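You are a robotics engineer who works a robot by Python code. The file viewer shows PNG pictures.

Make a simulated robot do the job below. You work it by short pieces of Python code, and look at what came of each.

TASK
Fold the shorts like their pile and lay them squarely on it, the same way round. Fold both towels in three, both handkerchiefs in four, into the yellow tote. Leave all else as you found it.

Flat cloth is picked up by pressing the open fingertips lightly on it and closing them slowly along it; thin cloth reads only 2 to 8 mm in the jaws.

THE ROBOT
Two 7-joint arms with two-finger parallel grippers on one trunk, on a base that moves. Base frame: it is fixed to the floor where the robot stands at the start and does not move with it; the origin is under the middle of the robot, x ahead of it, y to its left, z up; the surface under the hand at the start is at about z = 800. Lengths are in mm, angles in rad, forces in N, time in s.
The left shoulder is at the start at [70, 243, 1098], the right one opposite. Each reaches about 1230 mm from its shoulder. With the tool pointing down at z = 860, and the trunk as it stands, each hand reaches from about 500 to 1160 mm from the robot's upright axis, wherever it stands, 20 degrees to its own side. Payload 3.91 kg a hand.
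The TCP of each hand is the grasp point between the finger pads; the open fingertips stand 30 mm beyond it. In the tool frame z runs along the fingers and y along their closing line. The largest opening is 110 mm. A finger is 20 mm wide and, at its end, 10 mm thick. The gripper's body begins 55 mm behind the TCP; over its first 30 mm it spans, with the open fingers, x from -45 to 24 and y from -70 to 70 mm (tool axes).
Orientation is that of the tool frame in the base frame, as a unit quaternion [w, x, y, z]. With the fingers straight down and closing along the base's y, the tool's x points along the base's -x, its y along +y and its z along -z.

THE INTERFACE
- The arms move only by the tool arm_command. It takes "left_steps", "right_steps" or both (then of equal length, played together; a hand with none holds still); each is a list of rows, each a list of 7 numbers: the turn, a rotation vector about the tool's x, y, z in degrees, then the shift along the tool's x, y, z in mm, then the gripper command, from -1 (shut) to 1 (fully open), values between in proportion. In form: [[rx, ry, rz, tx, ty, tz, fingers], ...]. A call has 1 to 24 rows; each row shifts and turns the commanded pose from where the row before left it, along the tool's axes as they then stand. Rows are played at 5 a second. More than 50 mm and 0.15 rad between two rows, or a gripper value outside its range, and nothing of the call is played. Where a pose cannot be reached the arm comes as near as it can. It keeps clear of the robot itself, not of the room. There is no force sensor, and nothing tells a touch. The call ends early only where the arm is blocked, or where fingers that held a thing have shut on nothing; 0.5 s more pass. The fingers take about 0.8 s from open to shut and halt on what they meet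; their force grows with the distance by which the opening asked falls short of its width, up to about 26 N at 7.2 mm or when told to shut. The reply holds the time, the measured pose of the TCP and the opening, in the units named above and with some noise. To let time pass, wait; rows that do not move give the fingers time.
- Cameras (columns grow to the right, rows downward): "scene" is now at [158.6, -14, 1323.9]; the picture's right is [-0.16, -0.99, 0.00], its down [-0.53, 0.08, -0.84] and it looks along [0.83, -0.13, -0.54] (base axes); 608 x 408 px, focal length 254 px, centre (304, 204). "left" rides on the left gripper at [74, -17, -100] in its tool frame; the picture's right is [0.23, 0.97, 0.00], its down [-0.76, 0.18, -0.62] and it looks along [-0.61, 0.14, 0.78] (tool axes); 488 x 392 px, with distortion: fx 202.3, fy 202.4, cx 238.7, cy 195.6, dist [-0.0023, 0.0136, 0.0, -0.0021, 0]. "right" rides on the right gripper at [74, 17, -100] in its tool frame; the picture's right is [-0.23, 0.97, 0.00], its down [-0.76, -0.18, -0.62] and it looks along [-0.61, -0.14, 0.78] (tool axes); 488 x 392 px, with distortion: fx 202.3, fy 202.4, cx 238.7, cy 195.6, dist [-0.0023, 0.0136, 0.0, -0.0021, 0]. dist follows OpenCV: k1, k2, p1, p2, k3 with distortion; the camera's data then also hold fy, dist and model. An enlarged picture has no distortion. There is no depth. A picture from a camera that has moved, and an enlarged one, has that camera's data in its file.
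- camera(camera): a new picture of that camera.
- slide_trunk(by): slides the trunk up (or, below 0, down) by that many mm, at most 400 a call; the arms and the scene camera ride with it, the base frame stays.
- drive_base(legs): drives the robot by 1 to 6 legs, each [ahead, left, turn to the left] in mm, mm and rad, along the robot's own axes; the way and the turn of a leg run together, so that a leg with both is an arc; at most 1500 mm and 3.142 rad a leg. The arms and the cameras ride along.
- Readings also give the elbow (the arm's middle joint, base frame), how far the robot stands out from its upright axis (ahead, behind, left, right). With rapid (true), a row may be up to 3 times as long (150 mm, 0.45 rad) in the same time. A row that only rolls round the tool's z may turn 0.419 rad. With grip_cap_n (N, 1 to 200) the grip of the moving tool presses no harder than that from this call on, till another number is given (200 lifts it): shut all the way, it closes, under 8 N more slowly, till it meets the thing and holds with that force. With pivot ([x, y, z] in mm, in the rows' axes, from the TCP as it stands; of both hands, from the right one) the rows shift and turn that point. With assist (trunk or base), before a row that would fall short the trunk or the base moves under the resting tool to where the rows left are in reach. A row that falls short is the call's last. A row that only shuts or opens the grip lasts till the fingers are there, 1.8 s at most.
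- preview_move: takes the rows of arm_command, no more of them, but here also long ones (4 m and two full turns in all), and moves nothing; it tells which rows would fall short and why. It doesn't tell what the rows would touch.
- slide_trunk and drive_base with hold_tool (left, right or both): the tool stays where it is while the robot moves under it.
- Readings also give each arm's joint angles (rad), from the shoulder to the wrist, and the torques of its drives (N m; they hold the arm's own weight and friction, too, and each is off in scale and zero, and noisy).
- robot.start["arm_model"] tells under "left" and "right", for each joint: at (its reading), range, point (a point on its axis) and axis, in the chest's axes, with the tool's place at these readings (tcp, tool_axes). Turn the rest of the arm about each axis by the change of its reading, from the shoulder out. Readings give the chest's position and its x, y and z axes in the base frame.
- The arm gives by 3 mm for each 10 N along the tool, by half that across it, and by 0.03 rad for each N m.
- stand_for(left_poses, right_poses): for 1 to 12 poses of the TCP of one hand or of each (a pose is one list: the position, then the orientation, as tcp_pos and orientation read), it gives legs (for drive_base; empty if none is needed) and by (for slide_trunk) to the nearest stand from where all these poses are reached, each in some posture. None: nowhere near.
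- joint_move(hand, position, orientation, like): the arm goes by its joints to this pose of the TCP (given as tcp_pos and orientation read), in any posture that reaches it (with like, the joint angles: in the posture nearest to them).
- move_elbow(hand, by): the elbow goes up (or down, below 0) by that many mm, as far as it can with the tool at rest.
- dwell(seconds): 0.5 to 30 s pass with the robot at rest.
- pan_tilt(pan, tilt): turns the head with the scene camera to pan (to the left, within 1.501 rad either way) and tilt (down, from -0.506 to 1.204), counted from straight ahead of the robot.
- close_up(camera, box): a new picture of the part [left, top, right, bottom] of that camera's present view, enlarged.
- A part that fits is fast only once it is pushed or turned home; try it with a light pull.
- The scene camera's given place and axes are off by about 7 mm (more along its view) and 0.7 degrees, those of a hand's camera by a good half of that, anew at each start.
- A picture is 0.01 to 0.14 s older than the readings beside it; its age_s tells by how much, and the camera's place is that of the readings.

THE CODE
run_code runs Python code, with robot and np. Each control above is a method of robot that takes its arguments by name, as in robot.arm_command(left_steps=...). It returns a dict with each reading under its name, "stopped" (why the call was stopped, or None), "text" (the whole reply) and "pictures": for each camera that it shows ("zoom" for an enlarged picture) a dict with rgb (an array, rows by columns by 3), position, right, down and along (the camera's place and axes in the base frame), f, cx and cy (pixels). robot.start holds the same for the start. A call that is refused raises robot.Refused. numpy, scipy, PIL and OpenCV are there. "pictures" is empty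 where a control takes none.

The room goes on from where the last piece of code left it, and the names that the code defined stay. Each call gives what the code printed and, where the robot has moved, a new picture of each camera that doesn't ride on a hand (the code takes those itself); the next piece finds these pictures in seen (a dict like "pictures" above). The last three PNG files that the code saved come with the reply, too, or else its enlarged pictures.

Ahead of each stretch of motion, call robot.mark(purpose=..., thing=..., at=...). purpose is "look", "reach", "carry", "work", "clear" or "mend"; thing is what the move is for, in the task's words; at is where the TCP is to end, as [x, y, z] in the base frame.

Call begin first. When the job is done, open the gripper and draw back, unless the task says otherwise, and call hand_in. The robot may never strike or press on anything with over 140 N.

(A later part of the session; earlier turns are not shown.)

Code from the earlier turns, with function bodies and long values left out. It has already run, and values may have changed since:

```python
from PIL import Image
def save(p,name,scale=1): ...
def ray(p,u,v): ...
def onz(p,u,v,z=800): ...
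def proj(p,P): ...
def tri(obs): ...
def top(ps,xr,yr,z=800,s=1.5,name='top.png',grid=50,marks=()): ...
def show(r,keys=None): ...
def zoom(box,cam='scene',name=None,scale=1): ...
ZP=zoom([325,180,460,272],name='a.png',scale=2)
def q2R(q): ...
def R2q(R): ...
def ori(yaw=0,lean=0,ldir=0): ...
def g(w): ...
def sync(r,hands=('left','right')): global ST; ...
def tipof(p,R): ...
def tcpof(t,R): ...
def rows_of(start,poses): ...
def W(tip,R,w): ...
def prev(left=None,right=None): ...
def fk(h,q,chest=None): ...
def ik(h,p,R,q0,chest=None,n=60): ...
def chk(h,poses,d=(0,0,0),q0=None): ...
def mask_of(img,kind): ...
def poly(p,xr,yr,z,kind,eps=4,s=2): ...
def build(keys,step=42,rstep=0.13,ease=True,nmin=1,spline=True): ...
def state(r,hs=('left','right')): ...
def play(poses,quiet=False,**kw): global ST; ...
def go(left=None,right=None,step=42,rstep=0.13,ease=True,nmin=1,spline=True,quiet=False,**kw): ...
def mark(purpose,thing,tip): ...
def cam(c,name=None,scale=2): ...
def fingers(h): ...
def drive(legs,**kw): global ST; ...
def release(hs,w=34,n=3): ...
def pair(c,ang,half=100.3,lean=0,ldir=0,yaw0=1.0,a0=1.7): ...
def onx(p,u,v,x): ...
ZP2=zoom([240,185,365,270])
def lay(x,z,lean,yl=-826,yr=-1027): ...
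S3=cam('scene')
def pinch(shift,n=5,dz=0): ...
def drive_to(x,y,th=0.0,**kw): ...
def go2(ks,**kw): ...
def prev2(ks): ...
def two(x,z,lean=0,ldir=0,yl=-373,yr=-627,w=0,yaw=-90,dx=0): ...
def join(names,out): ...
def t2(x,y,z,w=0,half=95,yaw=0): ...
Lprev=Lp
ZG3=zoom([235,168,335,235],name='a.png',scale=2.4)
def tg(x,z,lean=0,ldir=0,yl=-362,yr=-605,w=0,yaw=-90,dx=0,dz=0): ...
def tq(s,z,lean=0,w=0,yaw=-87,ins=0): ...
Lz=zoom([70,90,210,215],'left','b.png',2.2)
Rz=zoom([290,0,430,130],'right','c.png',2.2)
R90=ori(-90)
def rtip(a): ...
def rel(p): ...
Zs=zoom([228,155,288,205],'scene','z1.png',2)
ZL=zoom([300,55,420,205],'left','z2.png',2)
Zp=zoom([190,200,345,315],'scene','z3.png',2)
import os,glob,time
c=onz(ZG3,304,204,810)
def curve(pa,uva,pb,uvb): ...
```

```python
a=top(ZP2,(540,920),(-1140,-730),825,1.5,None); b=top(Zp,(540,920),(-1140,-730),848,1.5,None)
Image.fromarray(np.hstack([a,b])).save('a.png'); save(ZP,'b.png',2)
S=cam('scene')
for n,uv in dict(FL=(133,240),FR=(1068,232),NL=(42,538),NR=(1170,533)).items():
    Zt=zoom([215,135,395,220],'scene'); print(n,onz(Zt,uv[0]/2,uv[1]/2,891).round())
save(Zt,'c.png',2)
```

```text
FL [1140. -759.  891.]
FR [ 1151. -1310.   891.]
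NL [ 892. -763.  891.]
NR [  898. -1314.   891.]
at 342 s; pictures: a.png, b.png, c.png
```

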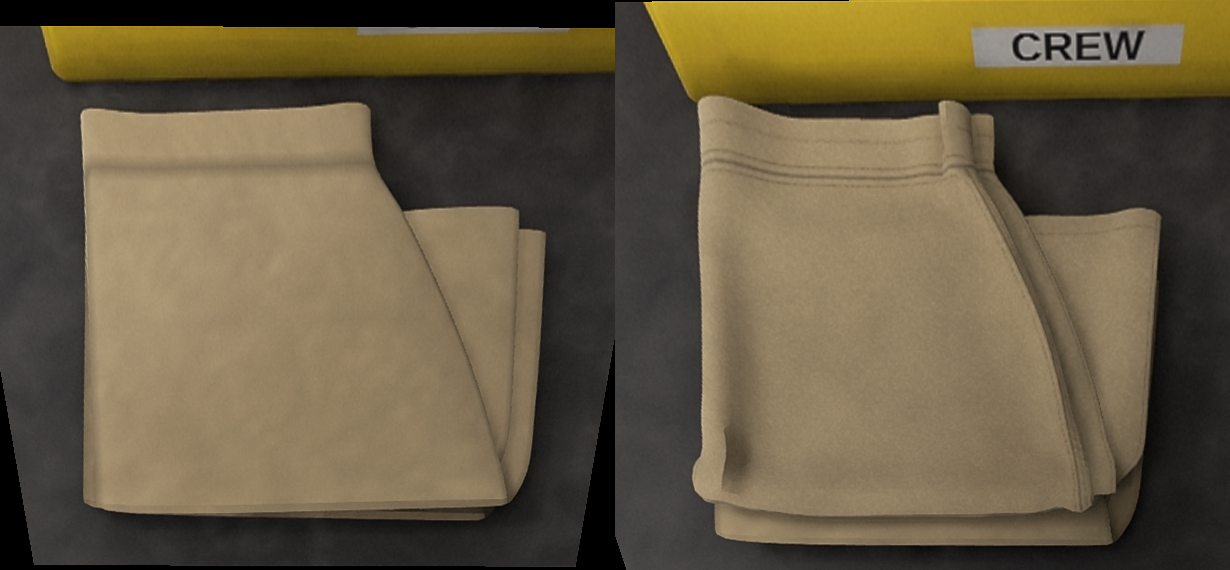

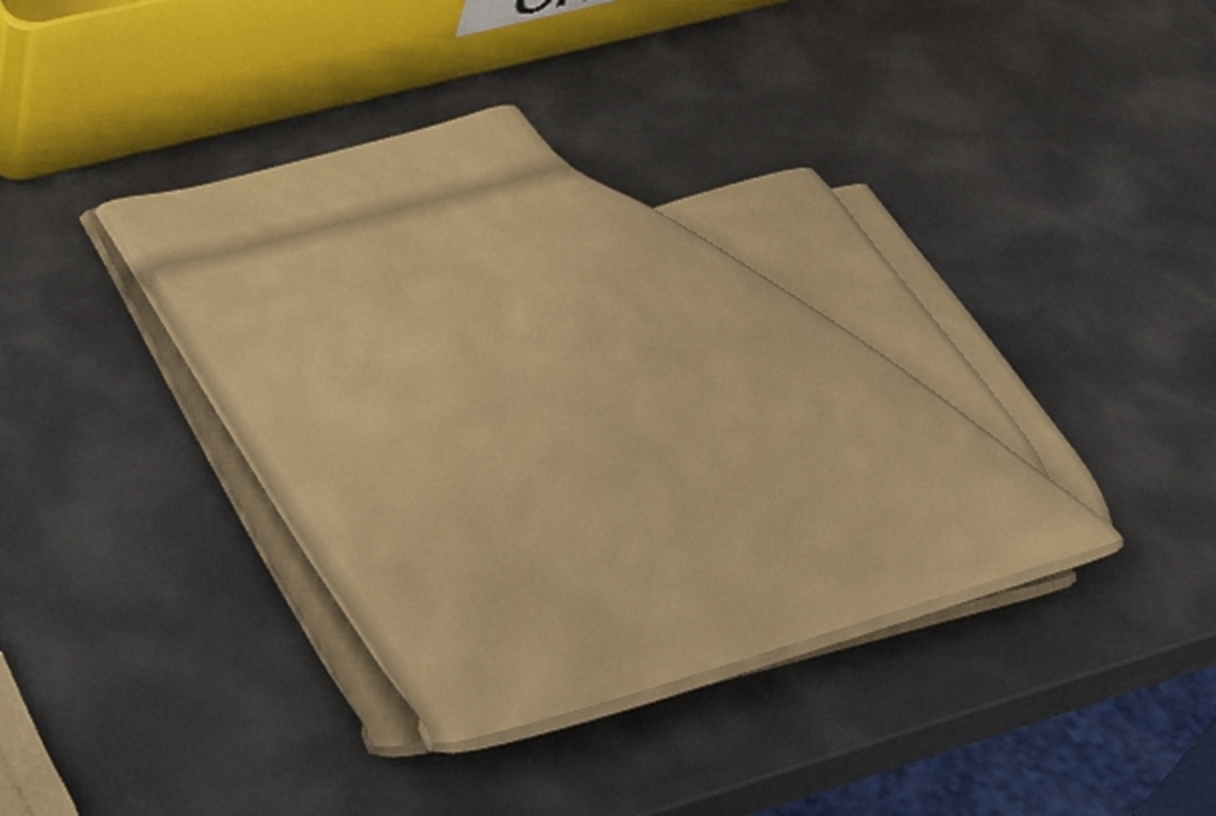

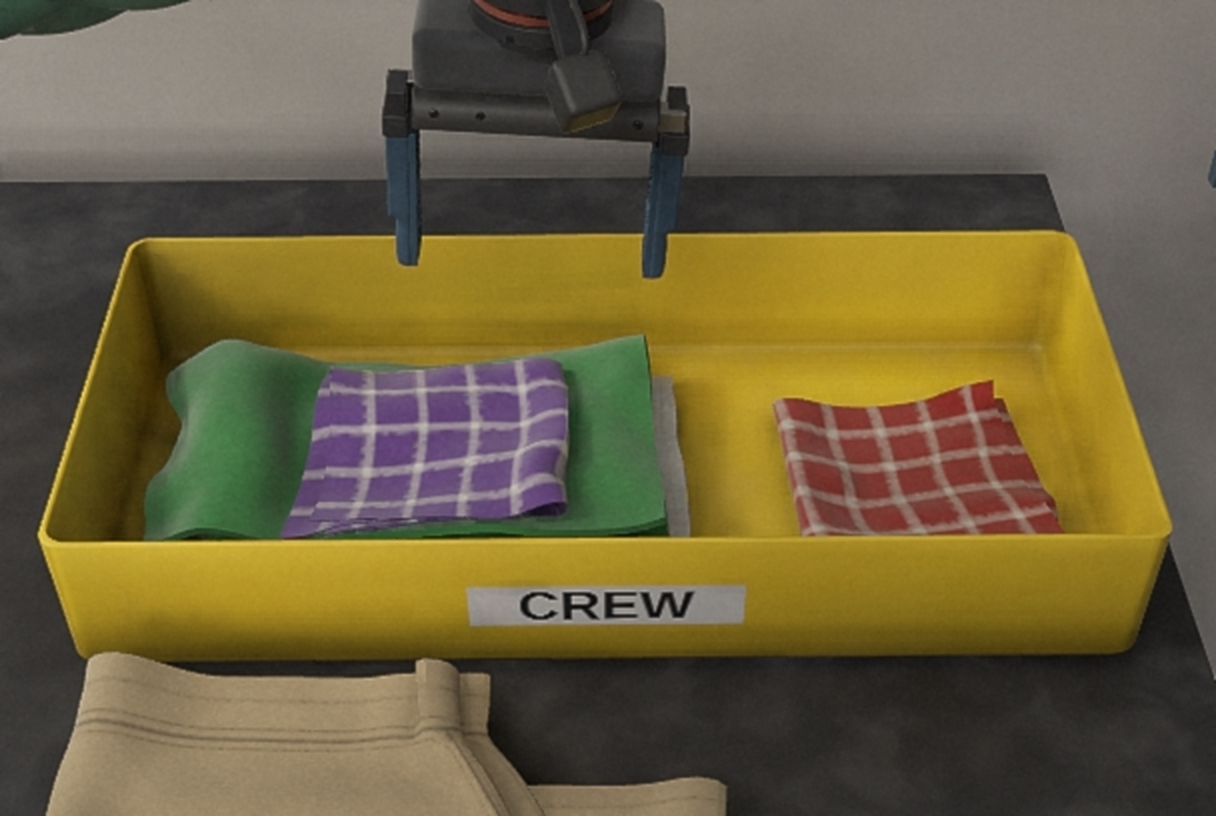

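```python
kl=[W((850,-820,1060),ori(0),110)]; kr=[W((850,-1320,1060),R90,110)]
r=prev(kl,kr)
if 'every row' in r['text']:
    mark('clear','yellow tote',(850,-820,1060))
    go(left=kl,right=kr)
    Zt=zoom([190,135,410,315],'scene','z1.png',2)
```

```text
every row is in reach
t 344.7 rows 7
left tip [ 849.9 -819.5 1060.1] off cmd [-0.1  0.6  0.1] ang 0.003 w 109.6 q [ 1.52  0.9  -1.48  2.01  1.55 -1.62  1.09]
right tip [  848.2 -1319.5  1060.8] off cmd [-1.8  0.5  0.8] ang 0.002 w 107.8 q [ 1.88  0.99 -1.93  2.02 -1.46  1.41 -0.57]
at 345 s; pictures: scene, z1.png
```

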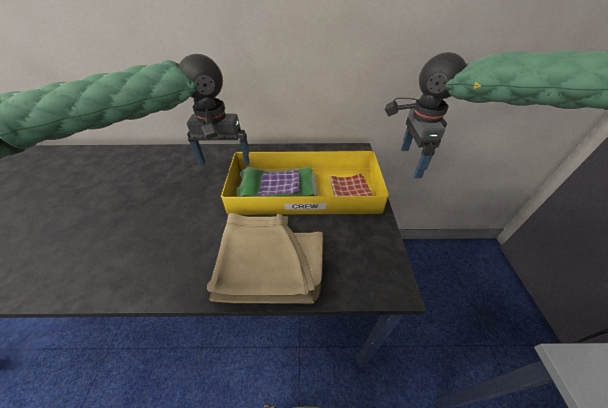

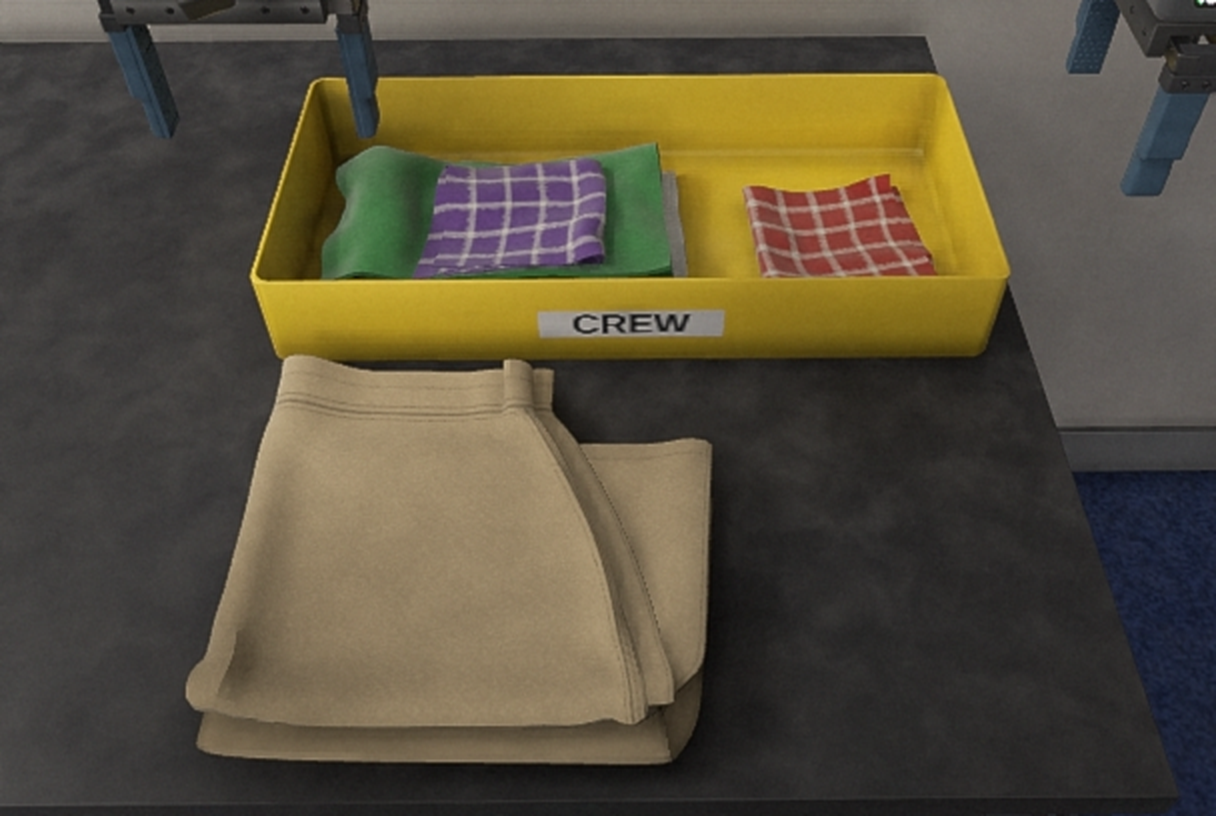

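Request:
hand_in()

```text
Handed in.
```

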